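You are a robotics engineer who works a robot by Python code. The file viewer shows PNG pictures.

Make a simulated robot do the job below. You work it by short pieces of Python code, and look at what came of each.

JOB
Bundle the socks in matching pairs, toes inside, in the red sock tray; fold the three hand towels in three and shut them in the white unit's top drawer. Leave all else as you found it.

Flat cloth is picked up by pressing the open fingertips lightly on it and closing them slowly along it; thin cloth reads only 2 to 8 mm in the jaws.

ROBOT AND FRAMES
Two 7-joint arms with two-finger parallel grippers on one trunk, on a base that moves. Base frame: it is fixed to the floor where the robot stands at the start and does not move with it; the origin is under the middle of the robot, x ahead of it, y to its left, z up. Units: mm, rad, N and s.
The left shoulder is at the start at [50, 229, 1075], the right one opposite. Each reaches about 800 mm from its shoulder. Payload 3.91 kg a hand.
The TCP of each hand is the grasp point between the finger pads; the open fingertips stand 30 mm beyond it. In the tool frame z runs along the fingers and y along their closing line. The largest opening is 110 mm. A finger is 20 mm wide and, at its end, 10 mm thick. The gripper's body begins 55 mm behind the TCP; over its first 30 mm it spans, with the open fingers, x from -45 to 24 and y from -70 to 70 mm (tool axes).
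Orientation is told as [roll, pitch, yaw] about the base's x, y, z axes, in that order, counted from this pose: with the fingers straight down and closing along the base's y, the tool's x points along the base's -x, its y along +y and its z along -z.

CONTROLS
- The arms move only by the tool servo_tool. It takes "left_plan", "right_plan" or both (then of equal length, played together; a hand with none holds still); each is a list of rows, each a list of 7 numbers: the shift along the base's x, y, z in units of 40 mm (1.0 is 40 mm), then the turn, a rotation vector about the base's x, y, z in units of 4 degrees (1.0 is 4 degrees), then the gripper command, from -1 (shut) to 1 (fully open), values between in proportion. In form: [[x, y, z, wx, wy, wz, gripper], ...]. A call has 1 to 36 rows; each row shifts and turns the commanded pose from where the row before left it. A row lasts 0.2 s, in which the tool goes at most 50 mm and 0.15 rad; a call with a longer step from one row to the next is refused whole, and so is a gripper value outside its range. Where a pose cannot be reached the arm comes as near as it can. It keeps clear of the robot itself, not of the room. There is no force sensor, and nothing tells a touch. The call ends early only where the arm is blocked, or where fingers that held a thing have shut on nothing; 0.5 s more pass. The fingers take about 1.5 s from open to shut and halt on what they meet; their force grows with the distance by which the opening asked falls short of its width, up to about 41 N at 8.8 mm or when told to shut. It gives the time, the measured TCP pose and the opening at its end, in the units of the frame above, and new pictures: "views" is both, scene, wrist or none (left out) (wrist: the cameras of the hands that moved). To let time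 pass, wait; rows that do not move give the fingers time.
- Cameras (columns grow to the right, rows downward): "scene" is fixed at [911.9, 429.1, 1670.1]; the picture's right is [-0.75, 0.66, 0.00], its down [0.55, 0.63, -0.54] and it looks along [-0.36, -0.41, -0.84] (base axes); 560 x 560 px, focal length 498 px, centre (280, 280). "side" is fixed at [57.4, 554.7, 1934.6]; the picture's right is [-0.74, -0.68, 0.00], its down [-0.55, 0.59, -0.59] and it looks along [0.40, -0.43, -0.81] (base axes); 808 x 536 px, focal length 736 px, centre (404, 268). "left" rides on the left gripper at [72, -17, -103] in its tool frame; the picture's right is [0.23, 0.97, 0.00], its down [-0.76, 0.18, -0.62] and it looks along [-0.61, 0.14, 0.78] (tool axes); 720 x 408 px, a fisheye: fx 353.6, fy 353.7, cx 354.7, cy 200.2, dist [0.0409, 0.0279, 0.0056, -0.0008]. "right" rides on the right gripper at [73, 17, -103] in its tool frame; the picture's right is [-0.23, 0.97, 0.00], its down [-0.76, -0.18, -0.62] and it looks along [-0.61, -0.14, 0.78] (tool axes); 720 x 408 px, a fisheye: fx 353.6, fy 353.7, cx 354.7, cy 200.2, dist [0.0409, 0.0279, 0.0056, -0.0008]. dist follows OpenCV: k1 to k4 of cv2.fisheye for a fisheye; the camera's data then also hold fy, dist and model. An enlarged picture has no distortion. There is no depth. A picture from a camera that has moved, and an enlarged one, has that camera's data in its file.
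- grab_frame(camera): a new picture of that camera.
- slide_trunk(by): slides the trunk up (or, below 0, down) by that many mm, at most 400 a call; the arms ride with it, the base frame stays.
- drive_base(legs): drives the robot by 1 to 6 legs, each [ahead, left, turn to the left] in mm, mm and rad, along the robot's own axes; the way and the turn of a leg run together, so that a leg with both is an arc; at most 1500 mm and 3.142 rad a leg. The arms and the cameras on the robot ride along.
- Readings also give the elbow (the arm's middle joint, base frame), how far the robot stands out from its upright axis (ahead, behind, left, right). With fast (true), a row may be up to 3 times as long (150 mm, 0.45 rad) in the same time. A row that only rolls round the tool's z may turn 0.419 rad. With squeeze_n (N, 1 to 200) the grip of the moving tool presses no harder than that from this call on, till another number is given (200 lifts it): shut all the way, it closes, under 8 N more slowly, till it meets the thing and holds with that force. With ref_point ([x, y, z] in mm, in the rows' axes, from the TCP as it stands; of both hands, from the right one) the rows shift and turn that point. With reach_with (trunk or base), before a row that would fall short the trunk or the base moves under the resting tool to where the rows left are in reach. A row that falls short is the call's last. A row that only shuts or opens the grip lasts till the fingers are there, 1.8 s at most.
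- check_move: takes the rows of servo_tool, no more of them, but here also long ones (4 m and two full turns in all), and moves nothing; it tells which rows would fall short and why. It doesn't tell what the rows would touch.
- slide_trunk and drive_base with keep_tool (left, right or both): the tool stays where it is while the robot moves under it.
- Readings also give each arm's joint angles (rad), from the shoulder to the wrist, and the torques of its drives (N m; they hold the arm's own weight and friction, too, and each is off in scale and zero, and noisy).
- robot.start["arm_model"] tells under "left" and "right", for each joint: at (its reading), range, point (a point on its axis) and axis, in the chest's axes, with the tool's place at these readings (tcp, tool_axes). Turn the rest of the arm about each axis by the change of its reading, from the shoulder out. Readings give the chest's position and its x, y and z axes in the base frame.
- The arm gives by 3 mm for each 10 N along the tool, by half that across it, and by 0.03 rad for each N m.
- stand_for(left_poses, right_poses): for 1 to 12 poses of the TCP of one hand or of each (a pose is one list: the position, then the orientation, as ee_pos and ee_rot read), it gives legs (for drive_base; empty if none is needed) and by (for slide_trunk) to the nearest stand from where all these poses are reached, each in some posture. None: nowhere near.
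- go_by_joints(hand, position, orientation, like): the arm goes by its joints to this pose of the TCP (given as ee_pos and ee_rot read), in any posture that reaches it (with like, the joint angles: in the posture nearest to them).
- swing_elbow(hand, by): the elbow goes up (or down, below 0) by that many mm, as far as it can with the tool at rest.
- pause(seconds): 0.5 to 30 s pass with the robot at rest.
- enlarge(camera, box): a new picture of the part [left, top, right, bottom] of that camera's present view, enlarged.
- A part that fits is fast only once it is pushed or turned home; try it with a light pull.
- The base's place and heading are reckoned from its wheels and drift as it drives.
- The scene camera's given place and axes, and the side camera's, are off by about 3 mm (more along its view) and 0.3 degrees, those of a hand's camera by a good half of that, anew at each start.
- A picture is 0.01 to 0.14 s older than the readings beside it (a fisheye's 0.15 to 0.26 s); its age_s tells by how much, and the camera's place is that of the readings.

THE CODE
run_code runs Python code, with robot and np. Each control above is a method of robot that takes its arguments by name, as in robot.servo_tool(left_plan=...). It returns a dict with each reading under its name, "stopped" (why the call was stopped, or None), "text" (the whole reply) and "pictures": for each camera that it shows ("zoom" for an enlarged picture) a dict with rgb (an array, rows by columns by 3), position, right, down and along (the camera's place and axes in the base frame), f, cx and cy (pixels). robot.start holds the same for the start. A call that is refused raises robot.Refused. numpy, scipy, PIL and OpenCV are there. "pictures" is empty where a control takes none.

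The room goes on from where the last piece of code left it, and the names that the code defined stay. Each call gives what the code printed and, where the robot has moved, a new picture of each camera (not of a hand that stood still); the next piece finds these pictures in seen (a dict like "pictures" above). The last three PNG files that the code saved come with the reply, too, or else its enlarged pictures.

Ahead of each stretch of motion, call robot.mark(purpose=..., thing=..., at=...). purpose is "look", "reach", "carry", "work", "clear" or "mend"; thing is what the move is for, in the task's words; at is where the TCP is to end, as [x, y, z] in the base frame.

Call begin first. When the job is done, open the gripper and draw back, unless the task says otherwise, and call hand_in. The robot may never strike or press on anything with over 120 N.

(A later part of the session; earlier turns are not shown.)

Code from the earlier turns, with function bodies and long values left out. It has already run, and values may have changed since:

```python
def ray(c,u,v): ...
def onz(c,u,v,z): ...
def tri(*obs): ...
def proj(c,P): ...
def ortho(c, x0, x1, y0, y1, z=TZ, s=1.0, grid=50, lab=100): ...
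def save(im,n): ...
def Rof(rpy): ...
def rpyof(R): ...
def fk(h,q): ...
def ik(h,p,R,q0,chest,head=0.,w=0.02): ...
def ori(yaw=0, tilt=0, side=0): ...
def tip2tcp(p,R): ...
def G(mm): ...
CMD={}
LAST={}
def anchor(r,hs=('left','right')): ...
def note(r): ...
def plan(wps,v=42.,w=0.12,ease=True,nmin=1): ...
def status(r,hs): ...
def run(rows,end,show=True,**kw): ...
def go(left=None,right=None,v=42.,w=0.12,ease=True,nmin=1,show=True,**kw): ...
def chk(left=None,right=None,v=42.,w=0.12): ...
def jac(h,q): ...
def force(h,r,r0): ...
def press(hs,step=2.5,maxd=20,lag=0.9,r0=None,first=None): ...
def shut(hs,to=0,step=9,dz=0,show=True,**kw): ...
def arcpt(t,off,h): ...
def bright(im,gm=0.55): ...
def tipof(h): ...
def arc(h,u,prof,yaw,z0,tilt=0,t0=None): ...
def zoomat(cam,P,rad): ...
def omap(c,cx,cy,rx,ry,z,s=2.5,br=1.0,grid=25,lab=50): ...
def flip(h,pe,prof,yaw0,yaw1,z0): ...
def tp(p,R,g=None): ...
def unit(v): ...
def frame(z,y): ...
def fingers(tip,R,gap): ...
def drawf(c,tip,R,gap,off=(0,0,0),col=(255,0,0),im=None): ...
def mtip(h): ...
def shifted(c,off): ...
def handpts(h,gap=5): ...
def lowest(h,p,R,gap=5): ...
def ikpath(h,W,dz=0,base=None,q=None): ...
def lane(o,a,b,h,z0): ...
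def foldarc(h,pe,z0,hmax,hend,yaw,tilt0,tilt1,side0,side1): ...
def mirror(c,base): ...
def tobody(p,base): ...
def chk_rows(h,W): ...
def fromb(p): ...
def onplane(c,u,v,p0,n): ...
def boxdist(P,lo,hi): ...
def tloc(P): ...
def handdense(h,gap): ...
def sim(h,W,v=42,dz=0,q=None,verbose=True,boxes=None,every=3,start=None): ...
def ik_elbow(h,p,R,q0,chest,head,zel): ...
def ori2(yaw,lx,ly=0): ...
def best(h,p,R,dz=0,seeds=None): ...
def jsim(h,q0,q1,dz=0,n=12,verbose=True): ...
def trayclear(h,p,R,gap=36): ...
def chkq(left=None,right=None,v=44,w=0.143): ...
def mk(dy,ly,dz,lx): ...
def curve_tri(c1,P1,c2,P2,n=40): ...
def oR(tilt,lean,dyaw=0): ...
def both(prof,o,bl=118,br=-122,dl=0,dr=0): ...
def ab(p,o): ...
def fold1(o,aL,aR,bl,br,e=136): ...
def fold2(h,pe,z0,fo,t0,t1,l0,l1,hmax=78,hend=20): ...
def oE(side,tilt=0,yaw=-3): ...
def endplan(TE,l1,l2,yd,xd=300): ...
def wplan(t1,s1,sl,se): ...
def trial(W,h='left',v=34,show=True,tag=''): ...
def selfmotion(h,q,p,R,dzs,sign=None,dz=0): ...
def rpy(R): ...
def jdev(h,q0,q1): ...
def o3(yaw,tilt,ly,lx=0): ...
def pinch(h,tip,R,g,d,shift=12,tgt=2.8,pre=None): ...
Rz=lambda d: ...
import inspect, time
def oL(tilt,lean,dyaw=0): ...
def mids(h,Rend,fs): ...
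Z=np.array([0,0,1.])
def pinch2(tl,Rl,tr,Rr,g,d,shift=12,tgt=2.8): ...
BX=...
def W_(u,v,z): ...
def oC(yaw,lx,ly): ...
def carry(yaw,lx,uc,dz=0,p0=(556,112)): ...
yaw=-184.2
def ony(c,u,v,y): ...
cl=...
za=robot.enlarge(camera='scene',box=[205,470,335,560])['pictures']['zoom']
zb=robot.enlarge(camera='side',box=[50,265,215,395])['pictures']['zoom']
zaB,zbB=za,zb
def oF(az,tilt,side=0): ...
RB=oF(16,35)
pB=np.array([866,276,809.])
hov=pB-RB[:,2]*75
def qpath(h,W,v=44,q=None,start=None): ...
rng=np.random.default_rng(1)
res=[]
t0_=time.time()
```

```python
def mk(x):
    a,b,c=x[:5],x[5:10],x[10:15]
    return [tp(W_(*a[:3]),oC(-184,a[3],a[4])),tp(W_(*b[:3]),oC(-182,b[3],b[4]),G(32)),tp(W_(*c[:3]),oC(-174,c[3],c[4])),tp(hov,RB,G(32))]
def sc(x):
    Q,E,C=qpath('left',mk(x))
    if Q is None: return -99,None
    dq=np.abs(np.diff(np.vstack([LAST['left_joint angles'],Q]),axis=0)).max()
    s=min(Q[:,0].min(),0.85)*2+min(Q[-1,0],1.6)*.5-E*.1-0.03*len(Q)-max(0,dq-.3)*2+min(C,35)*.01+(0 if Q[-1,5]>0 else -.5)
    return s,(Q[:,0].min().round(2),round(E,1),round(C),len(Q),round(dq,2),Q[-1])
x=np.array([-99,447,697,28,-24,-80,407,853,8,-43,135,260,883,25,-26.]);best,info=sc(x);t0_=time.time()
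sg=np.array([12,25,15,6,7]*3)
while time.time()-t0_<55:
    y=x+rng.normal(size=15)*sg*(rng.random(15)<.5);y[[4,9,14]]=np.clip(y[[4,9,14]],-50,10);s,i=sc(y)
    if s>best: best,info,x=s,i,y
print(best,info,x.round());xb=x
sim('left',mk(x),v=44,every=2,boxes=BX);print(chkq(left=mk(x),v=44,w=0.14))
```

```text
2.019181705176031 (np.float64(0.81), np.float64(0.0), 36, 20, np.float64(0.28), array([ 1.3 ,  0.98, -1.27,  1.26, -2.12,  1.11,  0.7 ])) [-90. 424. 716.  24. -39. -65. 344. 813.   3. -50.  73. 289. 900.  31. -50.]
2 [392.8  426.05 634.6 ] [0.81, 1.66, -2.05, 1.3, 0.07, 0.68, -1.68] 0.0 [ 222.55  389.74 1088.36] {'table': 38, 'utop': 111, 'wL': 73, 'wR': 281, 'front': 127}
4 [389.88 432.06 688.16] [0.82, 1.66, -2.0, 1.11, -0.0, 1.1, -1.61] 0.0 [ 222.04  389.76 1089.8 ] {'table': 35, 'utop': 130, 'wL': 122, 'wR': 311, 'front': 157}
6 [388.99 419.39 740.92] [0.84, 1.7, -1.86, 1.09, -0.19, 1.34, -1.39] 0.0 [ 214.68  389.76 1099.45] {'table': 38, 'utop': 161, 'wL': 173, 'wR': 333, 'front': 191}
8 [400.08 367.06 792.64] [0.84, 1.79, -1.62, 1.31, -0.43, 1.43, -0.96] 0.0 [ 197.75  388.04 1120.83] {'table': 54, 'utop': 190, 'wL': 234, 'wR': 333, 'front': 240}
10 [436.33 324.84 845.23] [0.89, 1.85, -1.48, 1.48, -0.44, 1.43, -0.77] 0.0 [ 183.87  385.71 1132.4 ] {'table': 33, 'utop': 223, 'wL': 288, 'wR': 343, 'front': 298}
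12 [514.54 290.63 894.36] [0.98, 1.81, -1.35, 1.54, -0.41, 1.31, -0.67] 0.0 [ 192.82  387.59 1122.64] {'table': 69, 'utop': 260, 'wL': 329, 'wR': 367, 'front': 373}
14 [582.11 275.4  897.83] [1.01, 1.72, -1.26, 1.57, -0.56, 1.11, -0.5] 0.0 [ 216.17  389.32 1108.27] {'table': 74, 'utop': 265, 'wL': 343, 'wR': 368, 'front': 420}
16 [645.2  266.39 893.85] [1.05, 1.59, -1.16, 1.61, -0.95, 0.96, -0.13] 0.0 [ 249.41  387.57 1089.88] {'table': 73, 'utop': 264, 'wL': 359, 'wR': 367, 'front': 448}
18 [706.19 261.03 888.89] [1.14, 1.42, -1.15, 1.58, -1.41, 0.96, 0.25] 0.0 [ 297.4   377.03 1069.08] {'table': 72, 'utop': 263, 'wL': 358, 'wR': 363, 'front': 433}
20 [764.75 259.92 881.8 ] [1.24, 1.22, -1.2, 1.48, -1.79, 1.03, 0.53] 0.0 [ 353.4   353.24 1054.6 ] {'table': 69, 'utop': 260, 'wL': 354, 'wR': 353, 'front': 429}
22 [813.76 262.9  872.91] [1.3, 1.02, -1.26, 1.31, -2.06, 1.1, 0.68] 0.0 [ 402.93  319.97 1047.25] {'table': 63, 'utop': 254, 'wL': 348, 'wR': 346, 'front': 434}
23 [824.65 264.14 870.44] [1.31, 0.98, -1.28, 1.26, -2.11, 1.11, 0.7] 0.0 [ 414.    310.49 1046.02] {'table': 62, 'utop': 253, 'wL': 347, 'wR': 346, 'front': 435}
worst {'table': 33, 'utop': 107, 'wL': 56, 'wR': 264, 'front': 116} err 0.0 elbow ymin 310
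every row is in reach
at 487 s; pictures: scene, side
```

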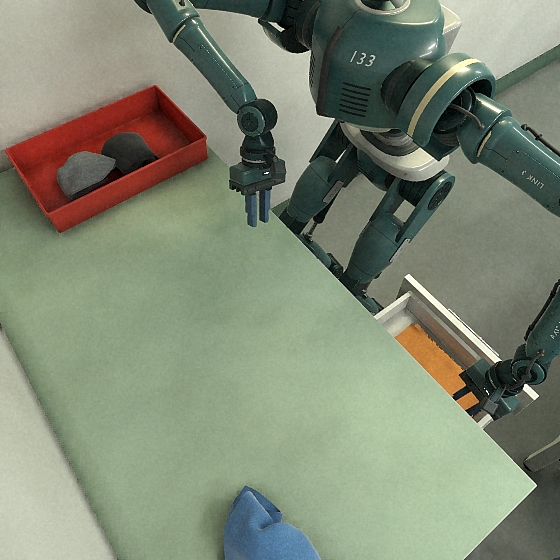

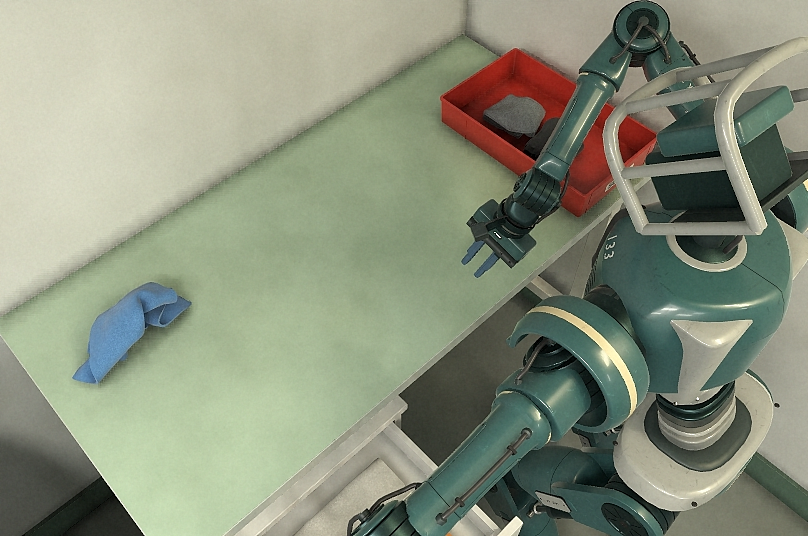

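```python
print(onz(cl,60,160,0),onz(cl,65,117,0))
RB=oF(16,38,0)
eB=np.array([np.cos(.28),np.sin(.28),0]);nB=np.array([-eB[1],eB[0],0])
CB=np.array([854,265,803.5]);pB=CB+16*eB+10*nB+Z*5
hov=pB-RB[:,2]*52
W=mk(xb)
q=sim('left',W,v=44,verbose=False,boxes=BX);print(q)
t=chkq(left=W,v=44,w=0.14);print(t)
if 'every row' in t:
    robot.mark(purpose='reach',thing='blue hand towel',at=tip2tcp(pB,RB).round().tolist())
    r=go(left=W,v=44,w=0.14,views='wrist')
    z=robot.enlarge(camera='left',box=[230,0,490,240])['pictures']['zoom'];save(drawf(z,pB,RB,30),'w');zB=z
```

```text
[266.3  911.96   0.  ] [358.82 888.85  -0.  ]
worst {'table': 33, 'utop': 107, 'wL': 56, 'wR': 264, 'front': 116} err 0.0 elbow ymin 308
[ 1.27  0.96 -1.29  1.22 -2.16  1.    0.73]
every row is in reach
left pos [816.2 265.  872.4] err [-1.88 -0.12 -0.72] rot err [ 0.19 -0.17  0.41] gap 32.8 q [1.23, 0.96, -1.24, 1.23, -2.2, 1.03, 0.73] elb [ 413.  307. 1031.] tq [14.49, 3.36, 5.55, 0.56, -0.46, -0.33, 0.01]
t 492.0 chest [143.2, -145.1, 1088.5] stopped None
at 492 s; pictures: scene, left, side, w.png
```

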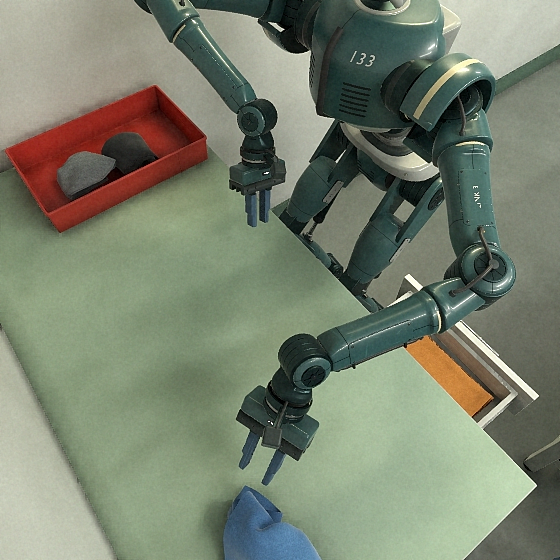

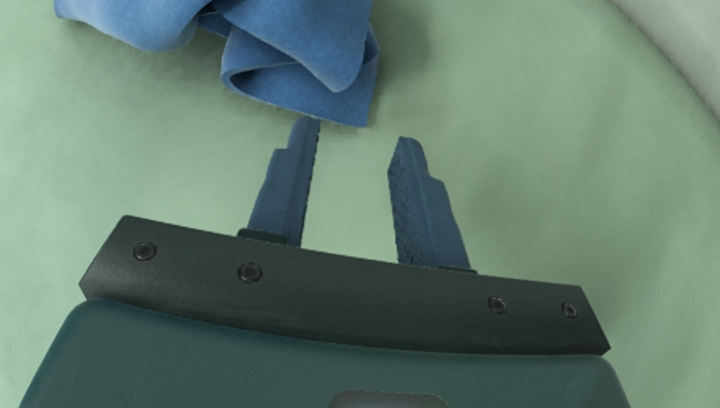

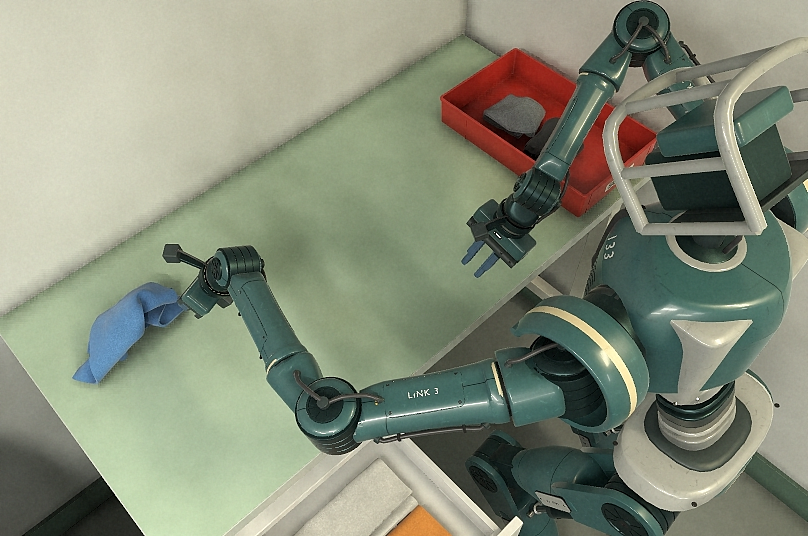

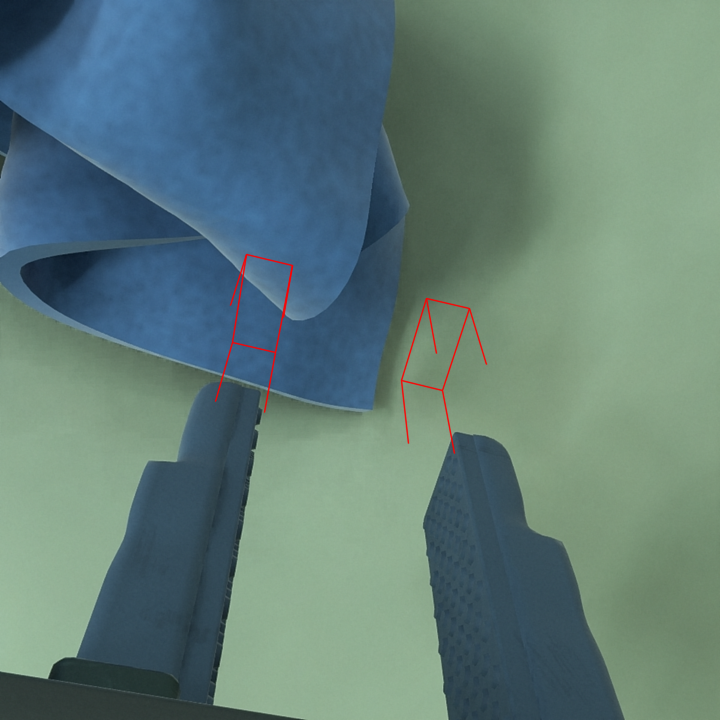

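```python
print(onz(zB,372,410,806.5),onz(zB,405,215,806.5),tri((zB,297,320),(zaB,188,265)))
RB=oF(15,41,-4);print(RB)
c=onz(zB,372,410,806.5)
pB=np.r_[(c+15*eB+11*nB)[:2],807.5];print(pB)
r=pinch('left',pB,RB,30,nB,shift=9,pre=[tp(pB-RB[:,2]*22-eB*3,RB,G(30))])
```

```text
[852.74 265.69 806.5 ] [895.92 279.   806.5 ] (array([854.43, 288.48, 833.31]), [0.3, 0.3])
[[ 0.73  0.3   0.61]
 [ 0.2  -0.95  0.24]
 [ 0.66 -0.05 -0.75]]
[864.12 280.41 807.5 ]
left pos [842.8 273.  830.3] err [-2.89 -0.31  0.21] rot err [ 0.17 -0.1  -0.01] gap 29.6 q [1.19, 0.84, -1.27, 1.04, -2.3, 0.9, 0.74] elb [ 433.  282. 1012.] tq [14.52, 3.36, 4.89, 0.26, -0.47, -0.46, -0.02]
t 493.6 chest [142.9, -145.3, 1088.6] stopped None
left pos [841.3 279.3 829.2] err [-1.91 -2.66  1.7 ] rot err [ 0.24 -0.55 -0.22] gap 3.2 q [1.18, 0.86, -1.27, 1.04, -2.3, 0.88, 0.73] elb [ 430.  285. 1012.] tq [12.41, 6.11, 3.88, -0.94, -0.58, 0.22, -0.08]
t 495.3 chest [142.8, -145.6, 1088.6] stopped None
at 495 s; pictures: scene, left, side, z1.png
```

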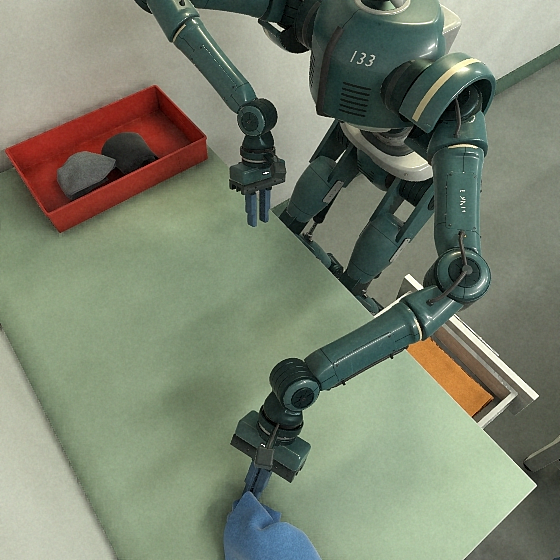

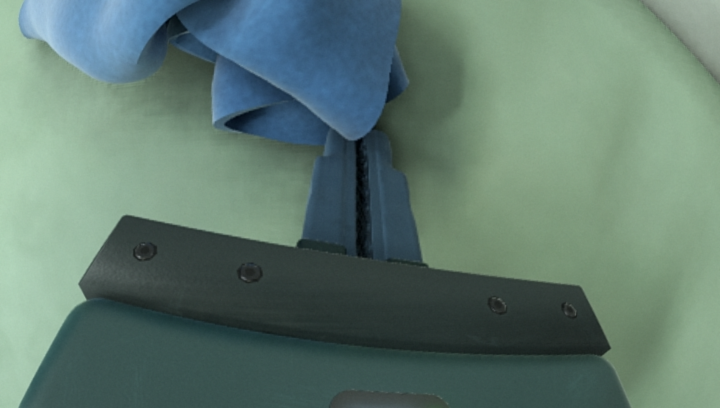

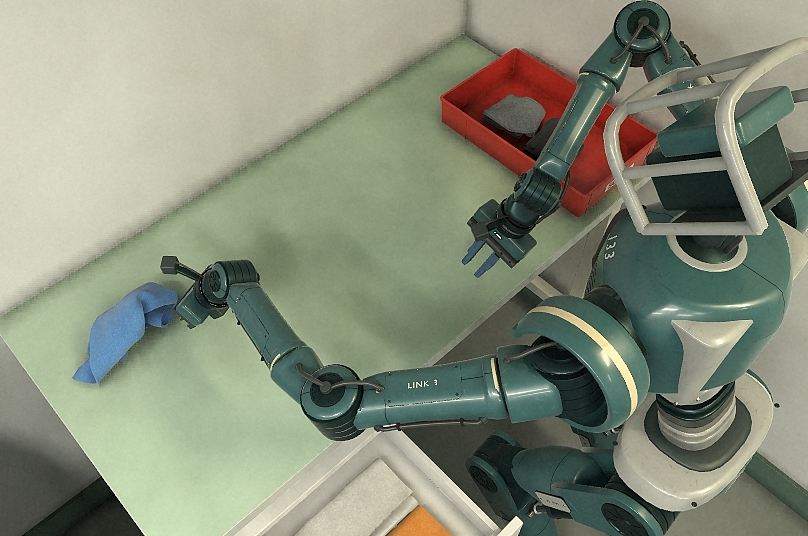

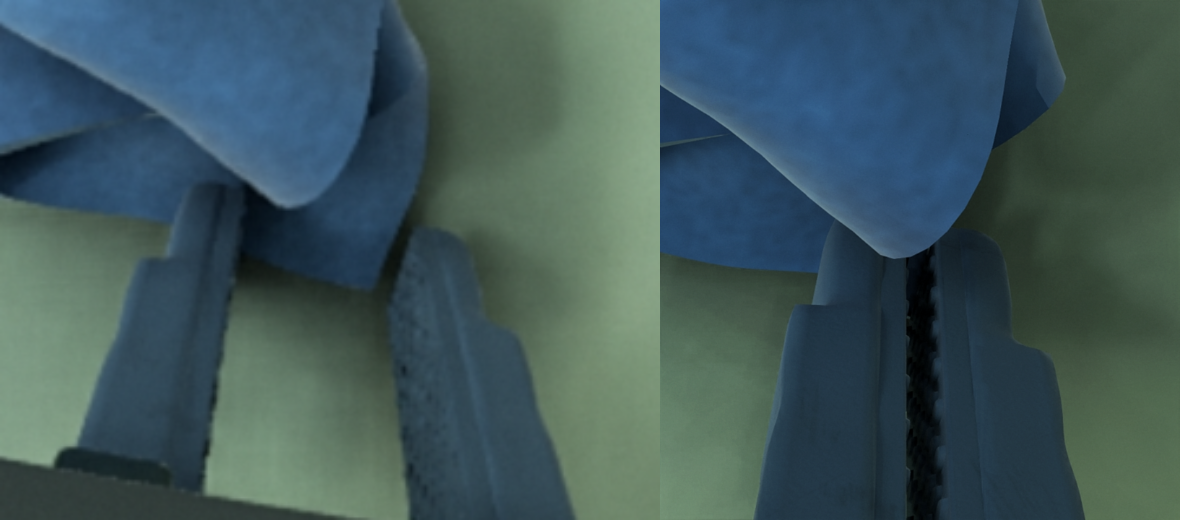

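```python
t0=tipof('left')
W=[tp(t0-RB[:,2]*60,RB),tp((775,235,975),oF(10,36,0)),tp((725,175,1125),oC(-184,34,-12))]
q=sim('left',W,v=30,every=3,boxes=BX)
t=chkq(left=W,v=30);print(t)
if 'every row' in t:
    robot.mark(purpose='carry',thing='blue hand towel',at=W[-1][0].round().tolist())
    r=go(left=W,v=[16,28,30],w=0.12,views='wrist');time.sleep(1.5)
    za=zoomat('scene',(750,220,980),200);zb=zoomat('side',(750,220,980),200);save(bright(za['rgb'],.8),'za');save(bright(zb['rgb'],.8),'zb')
```

```text
3 [820.82 272.47 857.15] [1.22, 1.01, -1.25, 1.35, -2.29, 1.05, 0.82] 0.0 [ 401.18  317.58 1032.69] {'table': 47, 'utop': 238, 'wL': 338, 'wR': 341, 'front': 423}
6 [788.96 247.96 935.03] [1.34, 1.1, -1.18, 1.52, -2.12, 1.25, 0.72] 0.0 [ 386.34  333.26 1059.78] {'table': 126, 'utop': 317, 'wL': 417, 'wR': 400, 'front': 439}
9 [ 761.24  219.8  1014.58] [1.47, 1.12, -1.1, 1.58, -1.91, 1.41, 0.57] 0.0 [ 381.88  337.83 1082.57] {'table': 205, 'utop': 396, 'wL': 488, 'wR': 469, 'front': 448}
12 [ 734.73  187.8  1094.25] [1.6, 1.09, -1.0, 1.53, -1.7, 1.56, 0.41] 0.0 [ 388.82  332.67 1104.55] {'table': 255, 'utop': 449, 'wL': 510, 'wR': 482, 'front': 450}
14 [ 725.  175. 1125.] [1.66, 1.06, -0.97, 1.48, -1.63, 1.63, 0.36] 0.0 [ 395.68  326.85 1114.74] {'table': 263, 'utop': 457, 'wL': 521, 'wR': 482, 'front': 450}
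worst {'table': 5, 'utop': 196, 'wL': 299, 'wR': 308, 'front': 416} err 0.0 elbow ymin 293
every row is in reach
left pos [ 707.9  181.7 1148.4] err [-1.2  -0.73 -0.93] rot err [ 0.32 -0.39  0.09] gap 3.0 q [1.65, 1.06, -0.96, 1.5, -1.64, 1.63, 0.37] elb [ 395.  328. 1114.] tq [12.4, -0.9, 5.2, -0.29, -0.11, -0.56, -0.01]
t 499.3 chest [143.4, -145.1, 1089.2] stopped None
at 501 s; pictures: scene, left, side, za.png, zb.png
```

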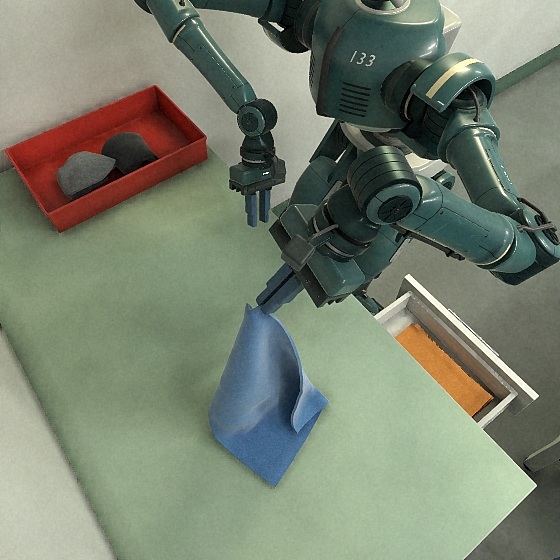

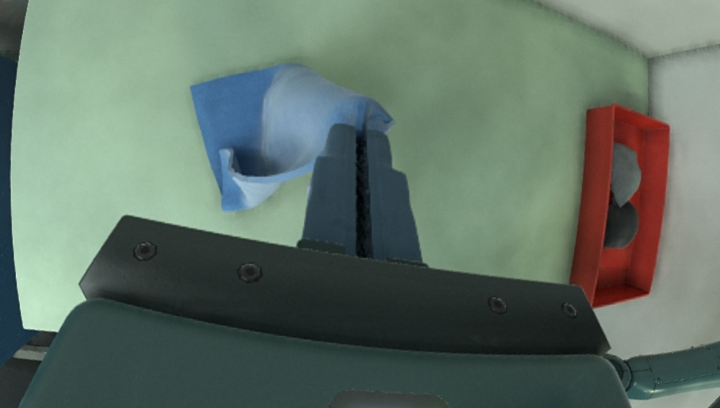

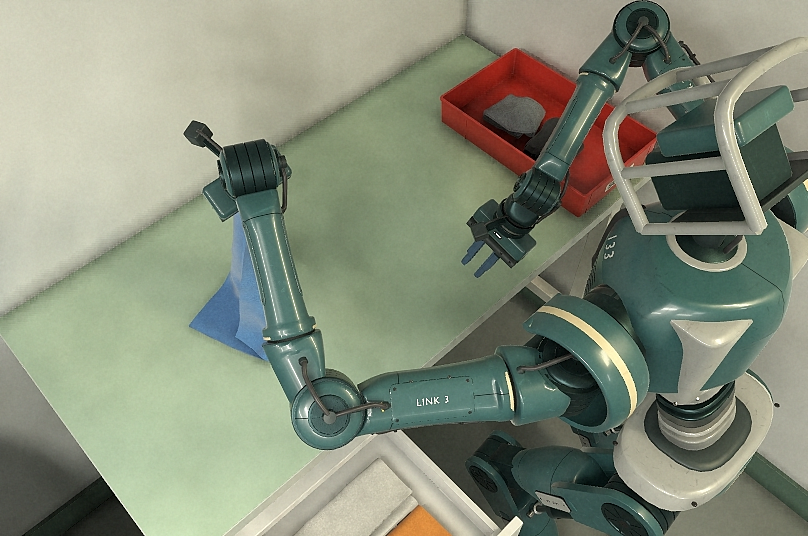

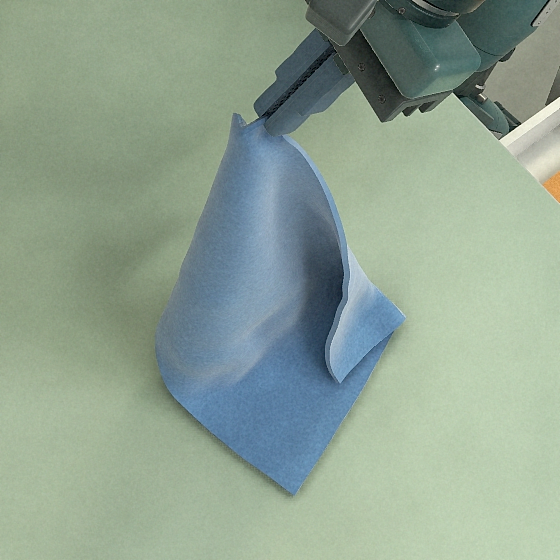

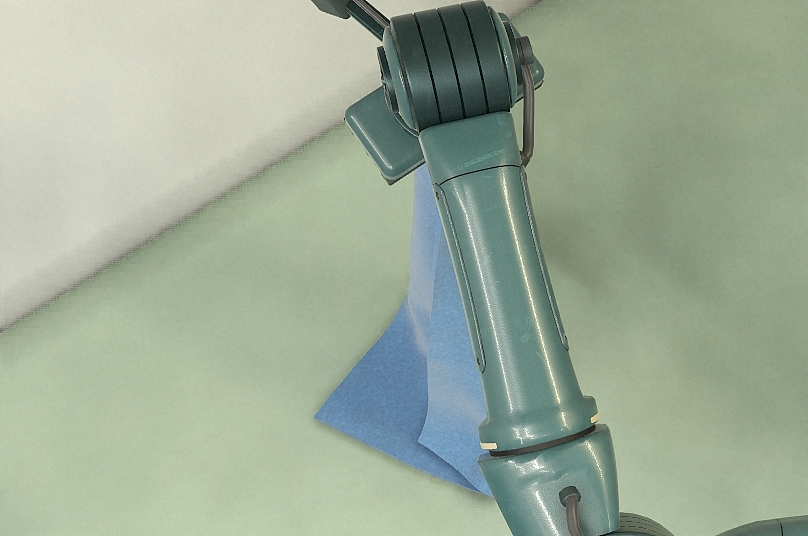

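```python
print(tri((za,340,382),(zb,418,441)),tri((za,295,493),(zb,314,416)))
for yw,lx,ly in((-94,30,-20),(-75,35,-15),(-60,38,-10)):
    W=[tp((675,120,1205),oC((yw-184)/2,(34+lx)/2,(ly-12)/2)),tp((625,62,1240),oC(yw,lx,ly))]
    q,t=trial(W,tag=str(yw))
```

```text
(array([730.43, 265.63, 813.3 ]), [1.6, 1.6]) (array([813.7 , 305.35, 807.21]), [1.3, 1.3])
-94 [1.9, 0.9, -0.9, 1.6, -1.4, 1.9, 2.3] worst {'table': 264, 'unit': 482} err 0.0 elbow ymin 288 | every row is in reach
-75 [1.9, 0.9, -0.9, 1.7, -1.5, 1.9, 2.7] worst {'table': 264, 'unit': 481} err 0.0 elbow ymin 290 | every row is in reach
-60 [1.9, 0.8, -0.8, 1.7, -1.6, 2.0, 3.0] worst {'table': 264, 'unit': 481} err 0.8 elbow ymin 278 | every row is in reach
at 503 s; pictures: scene, side
```

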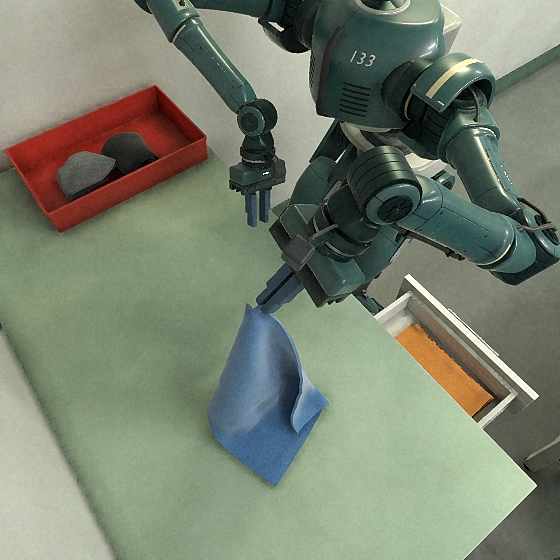

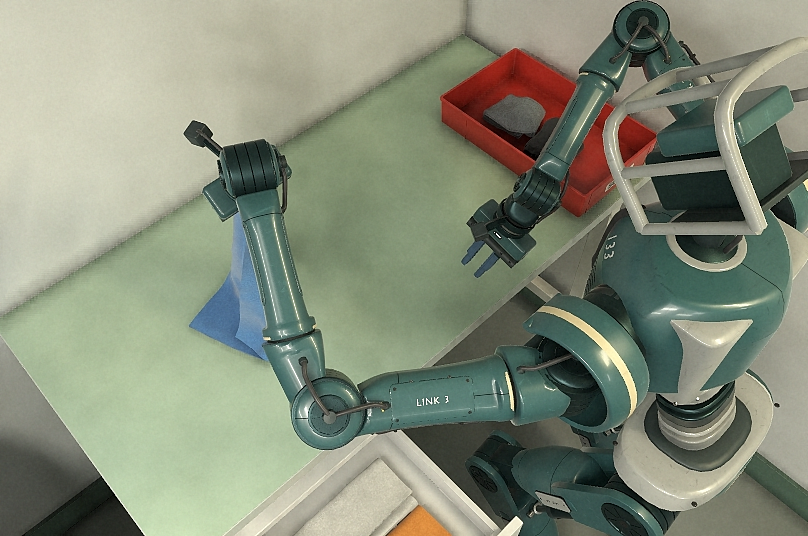

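```python
W=[tp((685,125,1205),oC(-218,32,-17)),tp((640,62,1243),oC(-255,30,-22))]
q,t=trial(W)
if 'every row' in t:
    robot.mark(purpose='carry',thing='blue hand towel',at=W[-1][0].round().tolist())
    r=go(left=W,v=22,w=0.1,views='wrist');time.sleep(3.2)
    za=zoomat('scene',(640,62,1020),200);zb=zoomat('side',(640,62,1020),200);save(bright(za['rgb'],.8),'za');save(bright(zb['rgb'],.8),'zb')
```

```text
[1.9, 0.8, -0.9, 1.5, -1.4, 1.9, -0.5] worst {'table': 265, 'unit': 482} err 0.0 elbow ymin 281 | every row is in reach
left pos [ 625.7   74.  1267.1] err [-1.26 -0.24  0.01] rot err [ 0.05 -0.41 -0.02] gap 2.8 q [1.95, 0.86, -0.95, 1.5, -1.39, 1.83, -0.53] elb [ 422.  289. 1180.] tq [11.15, -3.0, 4.47, -1.7, 0.02, -0.52, -0.08]
t 506.0 chest [143.3, -145.3, 1089.7] stopped None
at 509 s; pictures: scene, left, side, za.png, zb.png
```

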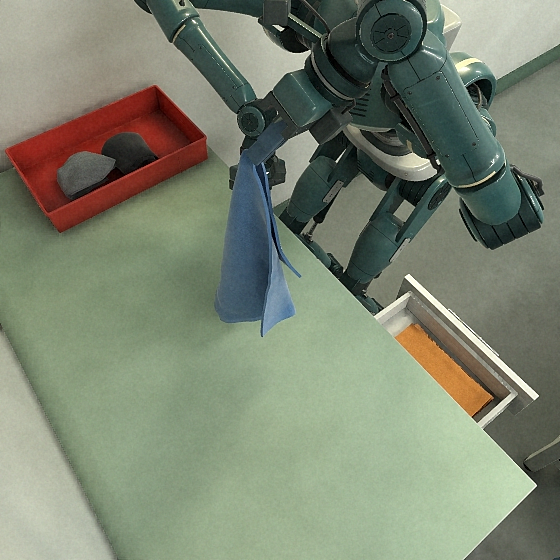

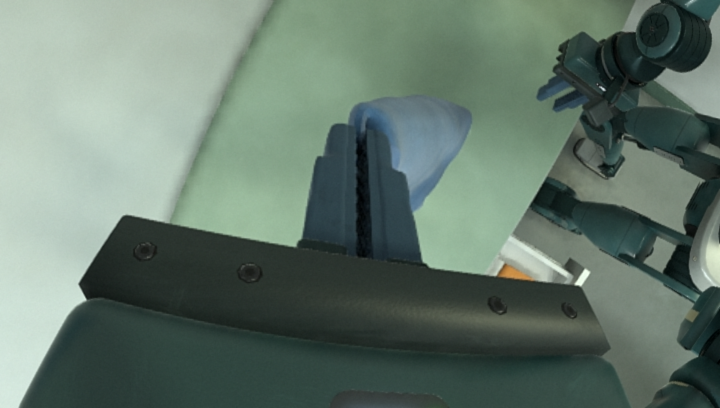

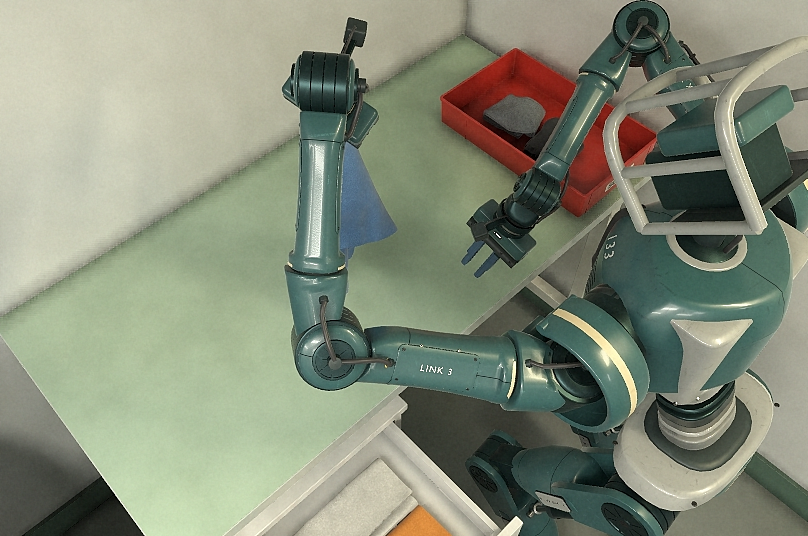

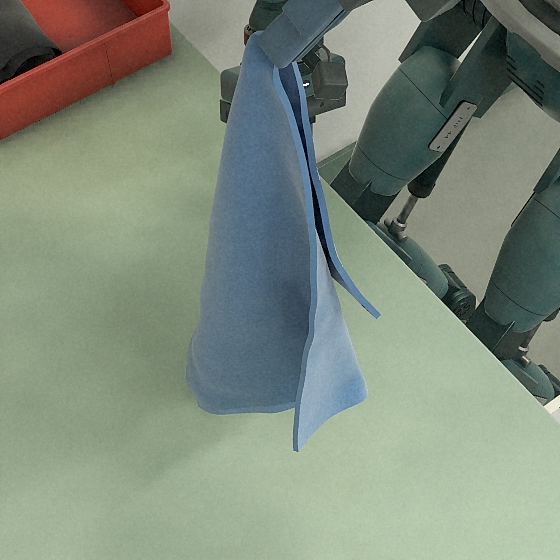

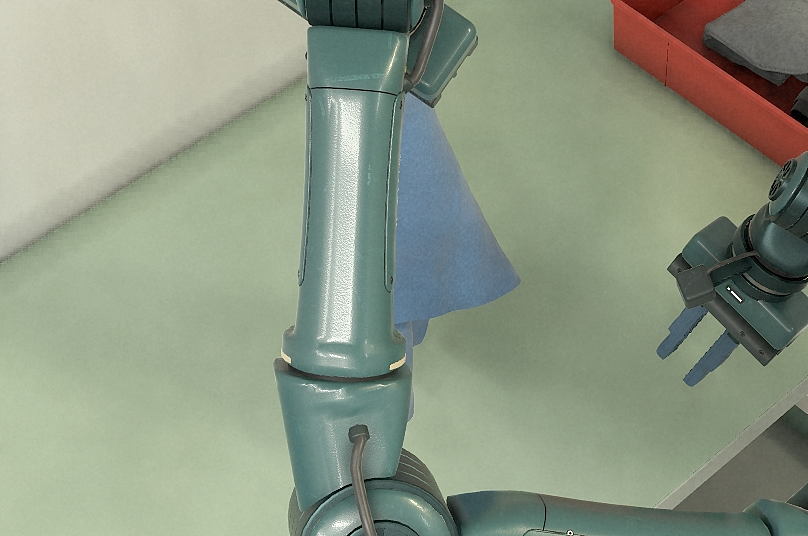

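```python
o,d=ray(za,380,316);tl=tipof('left')-[3,-6,0]
for s in np.arange(760,900,20):
    p=o+d*s;print(s,p,np.linalg.norm(p-tl).round())
RS=ori(-128,-76)
WL=[tp((660,75,1245),oC(-170,32,-12)),tp((680,85,1245),oC(-85,32,-4))]
WR=[tp((560,-105,920),ori(-110,-45),G(36)),tp((628,-65,1000),RS,G(44))]
sim('left',WL,v=30,every=4);sim('right',WR,v=20,every=2)
print(chkq(left=WL,right=WR,v=30,w=0.13))
```

```text
760 [ 614.14  137.14 1034.73] 221.0
780 [ 606.3   129.46 1018.01] 235.0
800 [ 598.47  121.78 1001.29] 251.0
820 [590.63 114.09 984.57] 267.0
840 [582.8  106.41 967.85] 283.0
860 [574.96  98.73 951.13] 300.0
880 [567.12  91.04 934.4 ] 317.0
4 [ 646.     65.49 1244.22] [1.97, 0.87, -0.98, 1.51, -1.42, 1.82, -0.13] 0.0 [ 420.17  288.69 1183.63] {'table': 305, 'unit': 516}
8 [ 652.73   69.9  1245.05] [2.0, 0.86, -1.02, 1.5, -1.47, 1.83, 0.34] 0.0 [ 419.87  286.22 1189.6 ] {'table': 308, 'unit': 517}
12 [ 658.78   74.14 1245.1 ] [2.03, 0.83, -1.06, 1.47, -1.5, 1.86, 0.81] 0.0 [ 422.21  279.82 1197.43] {'table': 310, 'unit': 517}
16 [ 665.5    77.62 1245.37] [2.05, 0.82, -1.09, 1.46, -1.54, 1.86, 1.29] 0.0 [ 422.88  277.2  1200.89] {'table': 311, 'unit': 517}
20 [ 672.16   81.04 1245.47] [2.06, 0.8, -1.11, 1.45, -1.58, 1.87, 1.76] 0.0 [ 424.74  272.97 1204.73] {'table': 311, 'unit': 517}
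24 [ 678.32   84.19 1245.16] [2.07, 0.77, -1.14, 1.41, -1.62, 1.9, 2.23] 0.0 [ 428.49  265.59 1209.79] {'table': 312, 'unit': 517}
26 [ 680.   85. 1245.] [2.07, 0.76, -1.14, 1.4, -1.63, 1.91, 2.36] 0.0 [ 429.82  263.02 1211.33] {'table': 312, 'unit': 517}
worst {'table': 304, 'unit': 515} err 0.0 elbow ymin 263
2 [ 518.12 -115.63  863.42] [1.95, 0.29, -2.04, 2.11, -1.85, 0.73, 0.38] 0.0 [ 453.18 -470.69 1192.6 ] {'table': 51, 'unit': 322}
4 [ 539.47 -110.23  892.5 ] [1.91, 0.41, -1.99, 2.07, -1.77, 0.61, 0.36] 0.0 [ 443.5  -506.   1179.41] {'table': 81, 'unit': 344}
6 [ 561.61 -104.68  921.86] [1.86, 0.5, -1.94, 2.04, -1.7, 0.49, 0.36] 0.0 [ 435.22 -530.63 1163.75] {'table': 112, 'unit': 365}
8 [587.75 -93.95 952.19] [1.69, 0.56, -1.77, 2.06, -2.14, 0.5, 0.69] 0.1 [ 434.02 -546.85 1119.29] {'table': 140, 'unit': 383}
10 [613.48 -76.35 982.6 ] [1.46, 0.54, -1.55, 2.06, -2.53, 0.59, 0.93] 0.0 [ 437.85 -540.81 1059.84] {'table': 167, 'unit': 402}
12 [ 628.  -65. 1000.] [1.34, 0.49, -1.45, 2.04, -2.74, 0.64, 1.03] 0.0 [ 439.91 -527.23 1026.04] {'table': 165, 'unit': 415}
worst {'table': 39, 'unit': 313} err 0.1 elbow ymin -547
every row is in reach
at 513 s; pictures: scene, side
```

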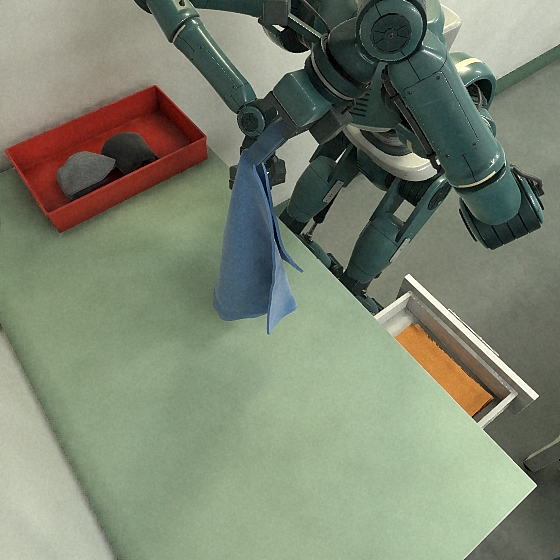

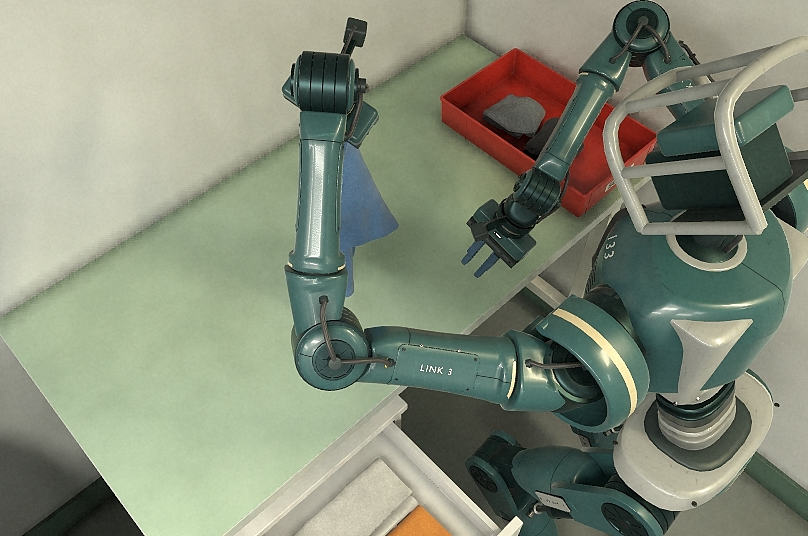

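```python
RS=ori(-122,-70)
WR=[tp((565,-108,925),ori(-108,-44),G(36)),tp((632,-70,1008),RS,G(44))]
t=chkq(left=WL,right=WR,v=30,w=0.13);print(t)
if 'every row' in t:
    robot.mark(purpose='reach',thing='blue hand towel',at=WR[-1][0].round().tolist())
    r=go(left=WL,right=WR,v=30,w=0.13,views='wrist');time.sleep(3.3)
    za=zoomat('scene',(680,70,1020),200);zb=zoomat('side',(680,70,1020),200);save(bright(za['rgb'],.8),'za');save(bright(zb['rgb'],.8),'zb')
```

```text
every row is in reach
left pos [ 662.8   88.4 1270.1] err [-1.54  0.14 -0.28] rot err [0.05 0.38 0.11] gap 3.0 q [2.17, 0.78, -1.29, 1.4, -1.54, 1.84, 2.37] elb [ 416.  269. 1225.] tq [11.43, -2.94, 4.53, -1.83, -0.27, -0.43, 0.02]
right pos [ 618.6  -93.8 1018.1] err [ 1.54  0.11 -0.16] rot err [ 0.29 -0.11 -0.45] gap 43.6 q [1.57, 0.52, -1.59, 1.97, -2.39, 0.48, 0.88] elb [ 443. -535. 1088.] tq [12.57, 0.92, 7.43, 0.27, -0.45, -0.38, -0.06]
t 518.2 chest [143.2, -145.3, 1089.4] stopped None
at 522 s; pictures: scene, right, left, side, za.png, zb.png
```

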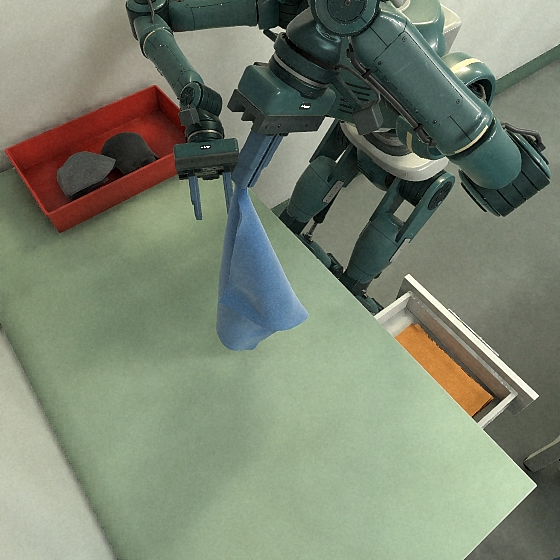

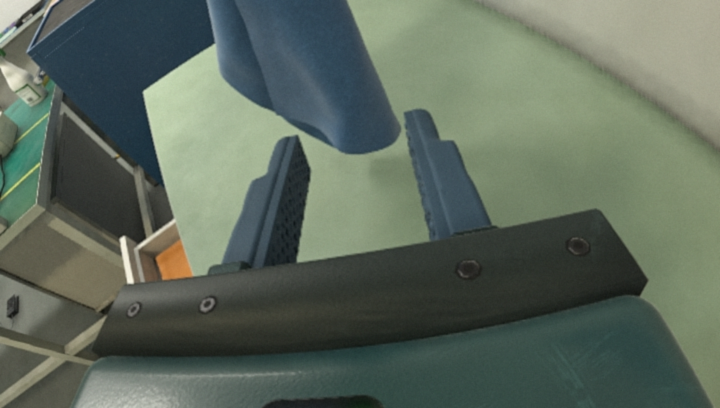

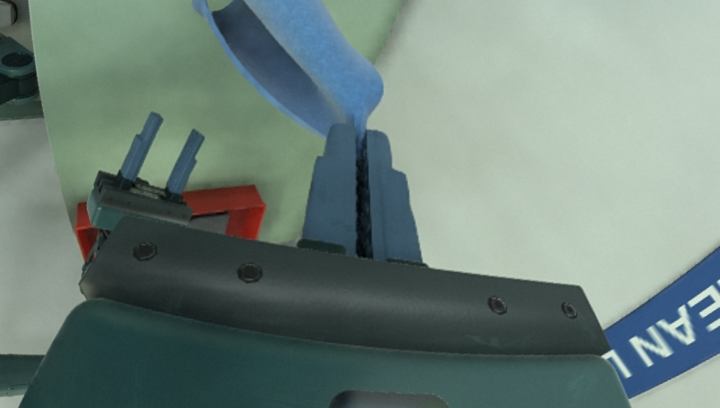

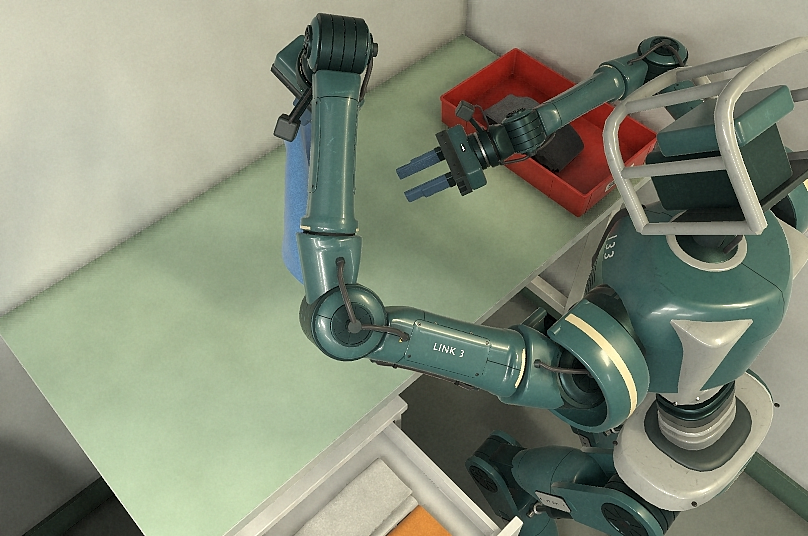

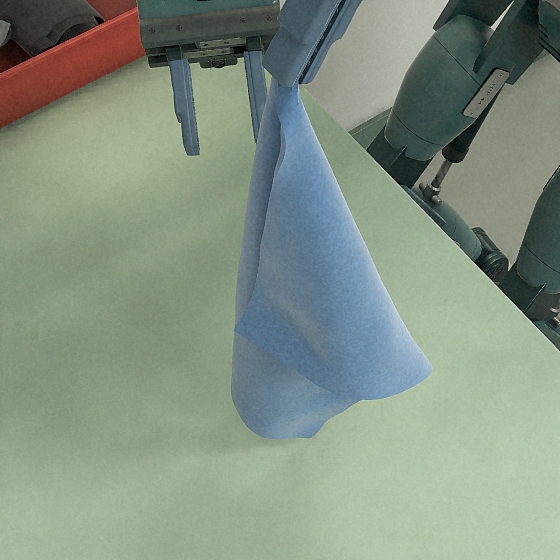

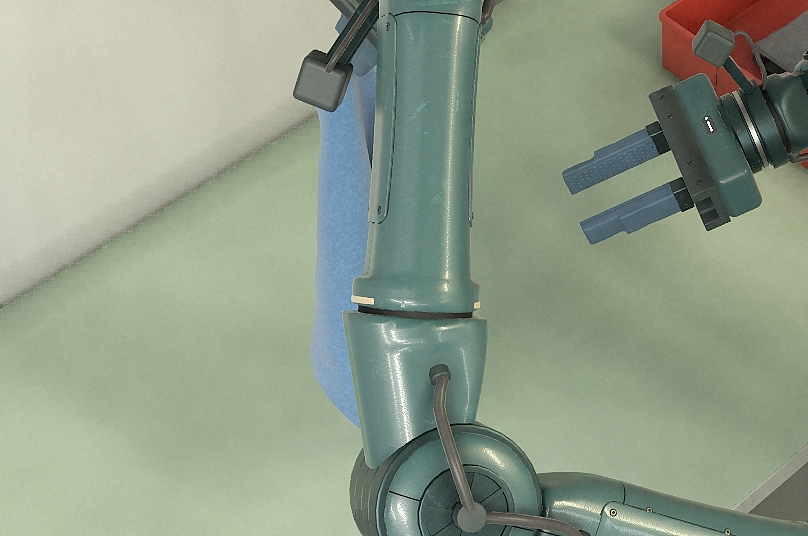

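```python
robot.grab_frame(camera='scene');time.sleep(3.3)
za=zoomat('scene',(680,70,1020),200);zb=zoomat('side',(680,70,1020),200)
zl=robot.enlarge(camera='left',box=[150,0,450,200])['pictures']['zoom'];zr=robot.enlarge(camera='right',box=[170,0,450,200])['pictures']['zoom']
save(bright(za['rgb'],.8),'za');save(bright(zb['rgb'],.8),'zb');save(bright(np.hstack([zl['rgb'],zr['rgb']]),.7),'w')
```

```text
at 523 s; pictures: za.png, zb.png, w.png
```

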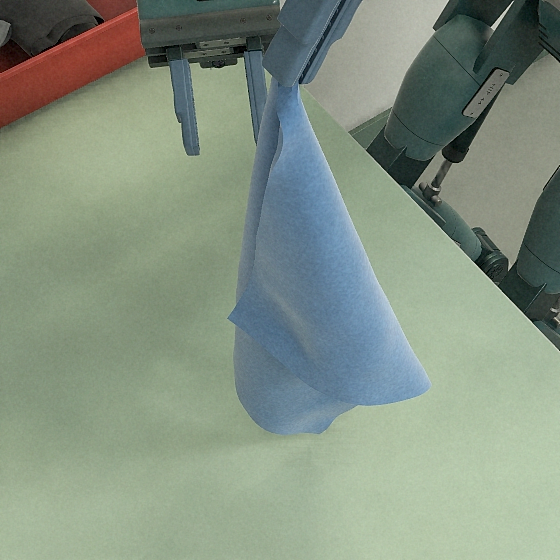

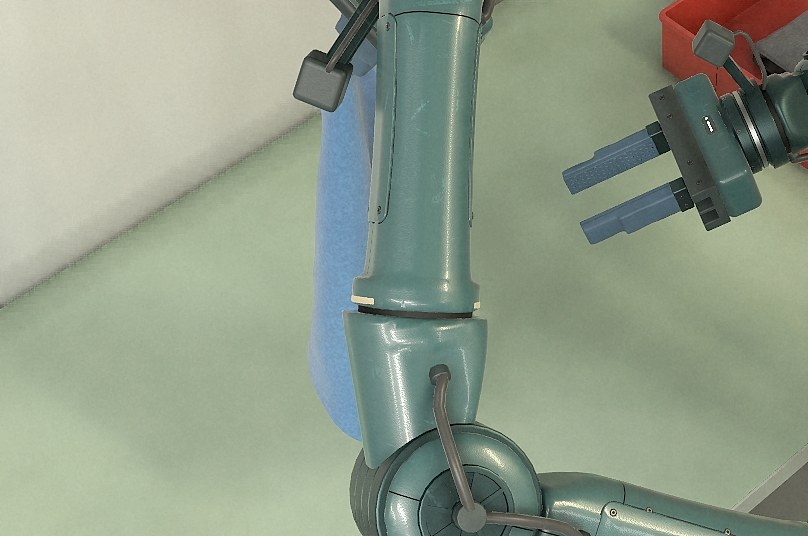

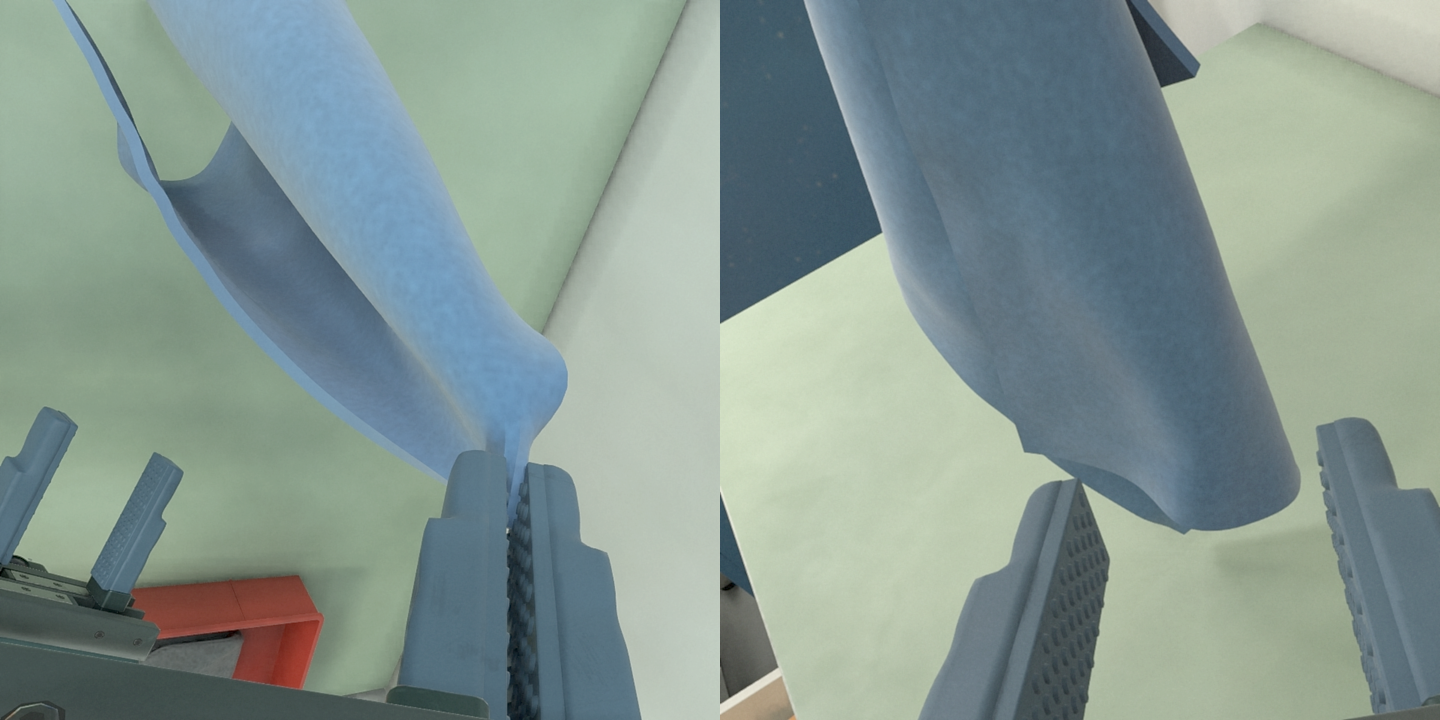

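```python
print(tri((za,227,319),(zr,478,70)))
tl=tipof('left');print(tl)
# lower edge from the corner to the +y fold, assuming straight rulings from the grip
for uv in[(227,319),(270,355),(320,392),(360,406),(400,402),(430,387)]:
    o,d=ray(za,*uv);out=[]
    for s in np.arange(600,950,25):
        p=o+d*s;out.append((round(np.linalg.norm(p-tl+[3,-6,0])),p.round().tolist()))
    print(uv,[x for x in out if 225<x[0]<320])
```

```text
(array([ 728.41,   63.1 , 1011.25]), [2.6, 2.6])
[ 680.   85. 1245.]
(227, 319) [(240, [726.0, 65.0, 1012.0]), (261, [720.0, 53.0, 991.0]), (283, [714.0, 41.0, 969.0]), (305, [708.0, 29.0, 948.0])]
(270, 355) [(233, [723.0, 110.0, 1018.0]), (252, [717.0, 100.0, 996.0]), (273, [711.0, 89.0, 974.0]), (294, [704.0, 79.0, 953.0]), (316, [698.0, 68.0, 931.0])]
(320, 392) [(233, [718.0, 158.0, 1026.0]), (250, [712.0, 149.0, 1004.0]), (269, [705.0, 140.0, 982.0]), (289, [698.0, 130.0, 959.0]), (310, [692.0, 121.0, 937.0])]
(360, 406) [(227, [711.0, 190.0, 1044.0]), (243, [704.0, 182.0, 1021.0]), (260, [696.0, 173.0, 999.0]), (279, [689.0, 165.0, 977.0]), (298, [682.0, 156.0, 954.0]), (318, [675.0, 148.0, 932.0])]
(400, 402) [(231, [690.0, 205.0, 1045.0]), (247, [682.0, 197.0, 1023.0]), (264, [674.0, 189.0, 1000.0]), (282, [666.0, 181.0, 978.0]), (301, [658.0, 173.0, 956.0])]
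(430, 387) [(230, [670.0, 212.0, 1050.0]), (245, [662.0, 204.0, 1028.0]), (263, [653.0, 196.0, 1006.0]), (281, [644.0, 189.0, 984.0]), (300, [636.0, 181.0, 961.0])]
at 523 s; pictures: none, as the robot has not moved
```

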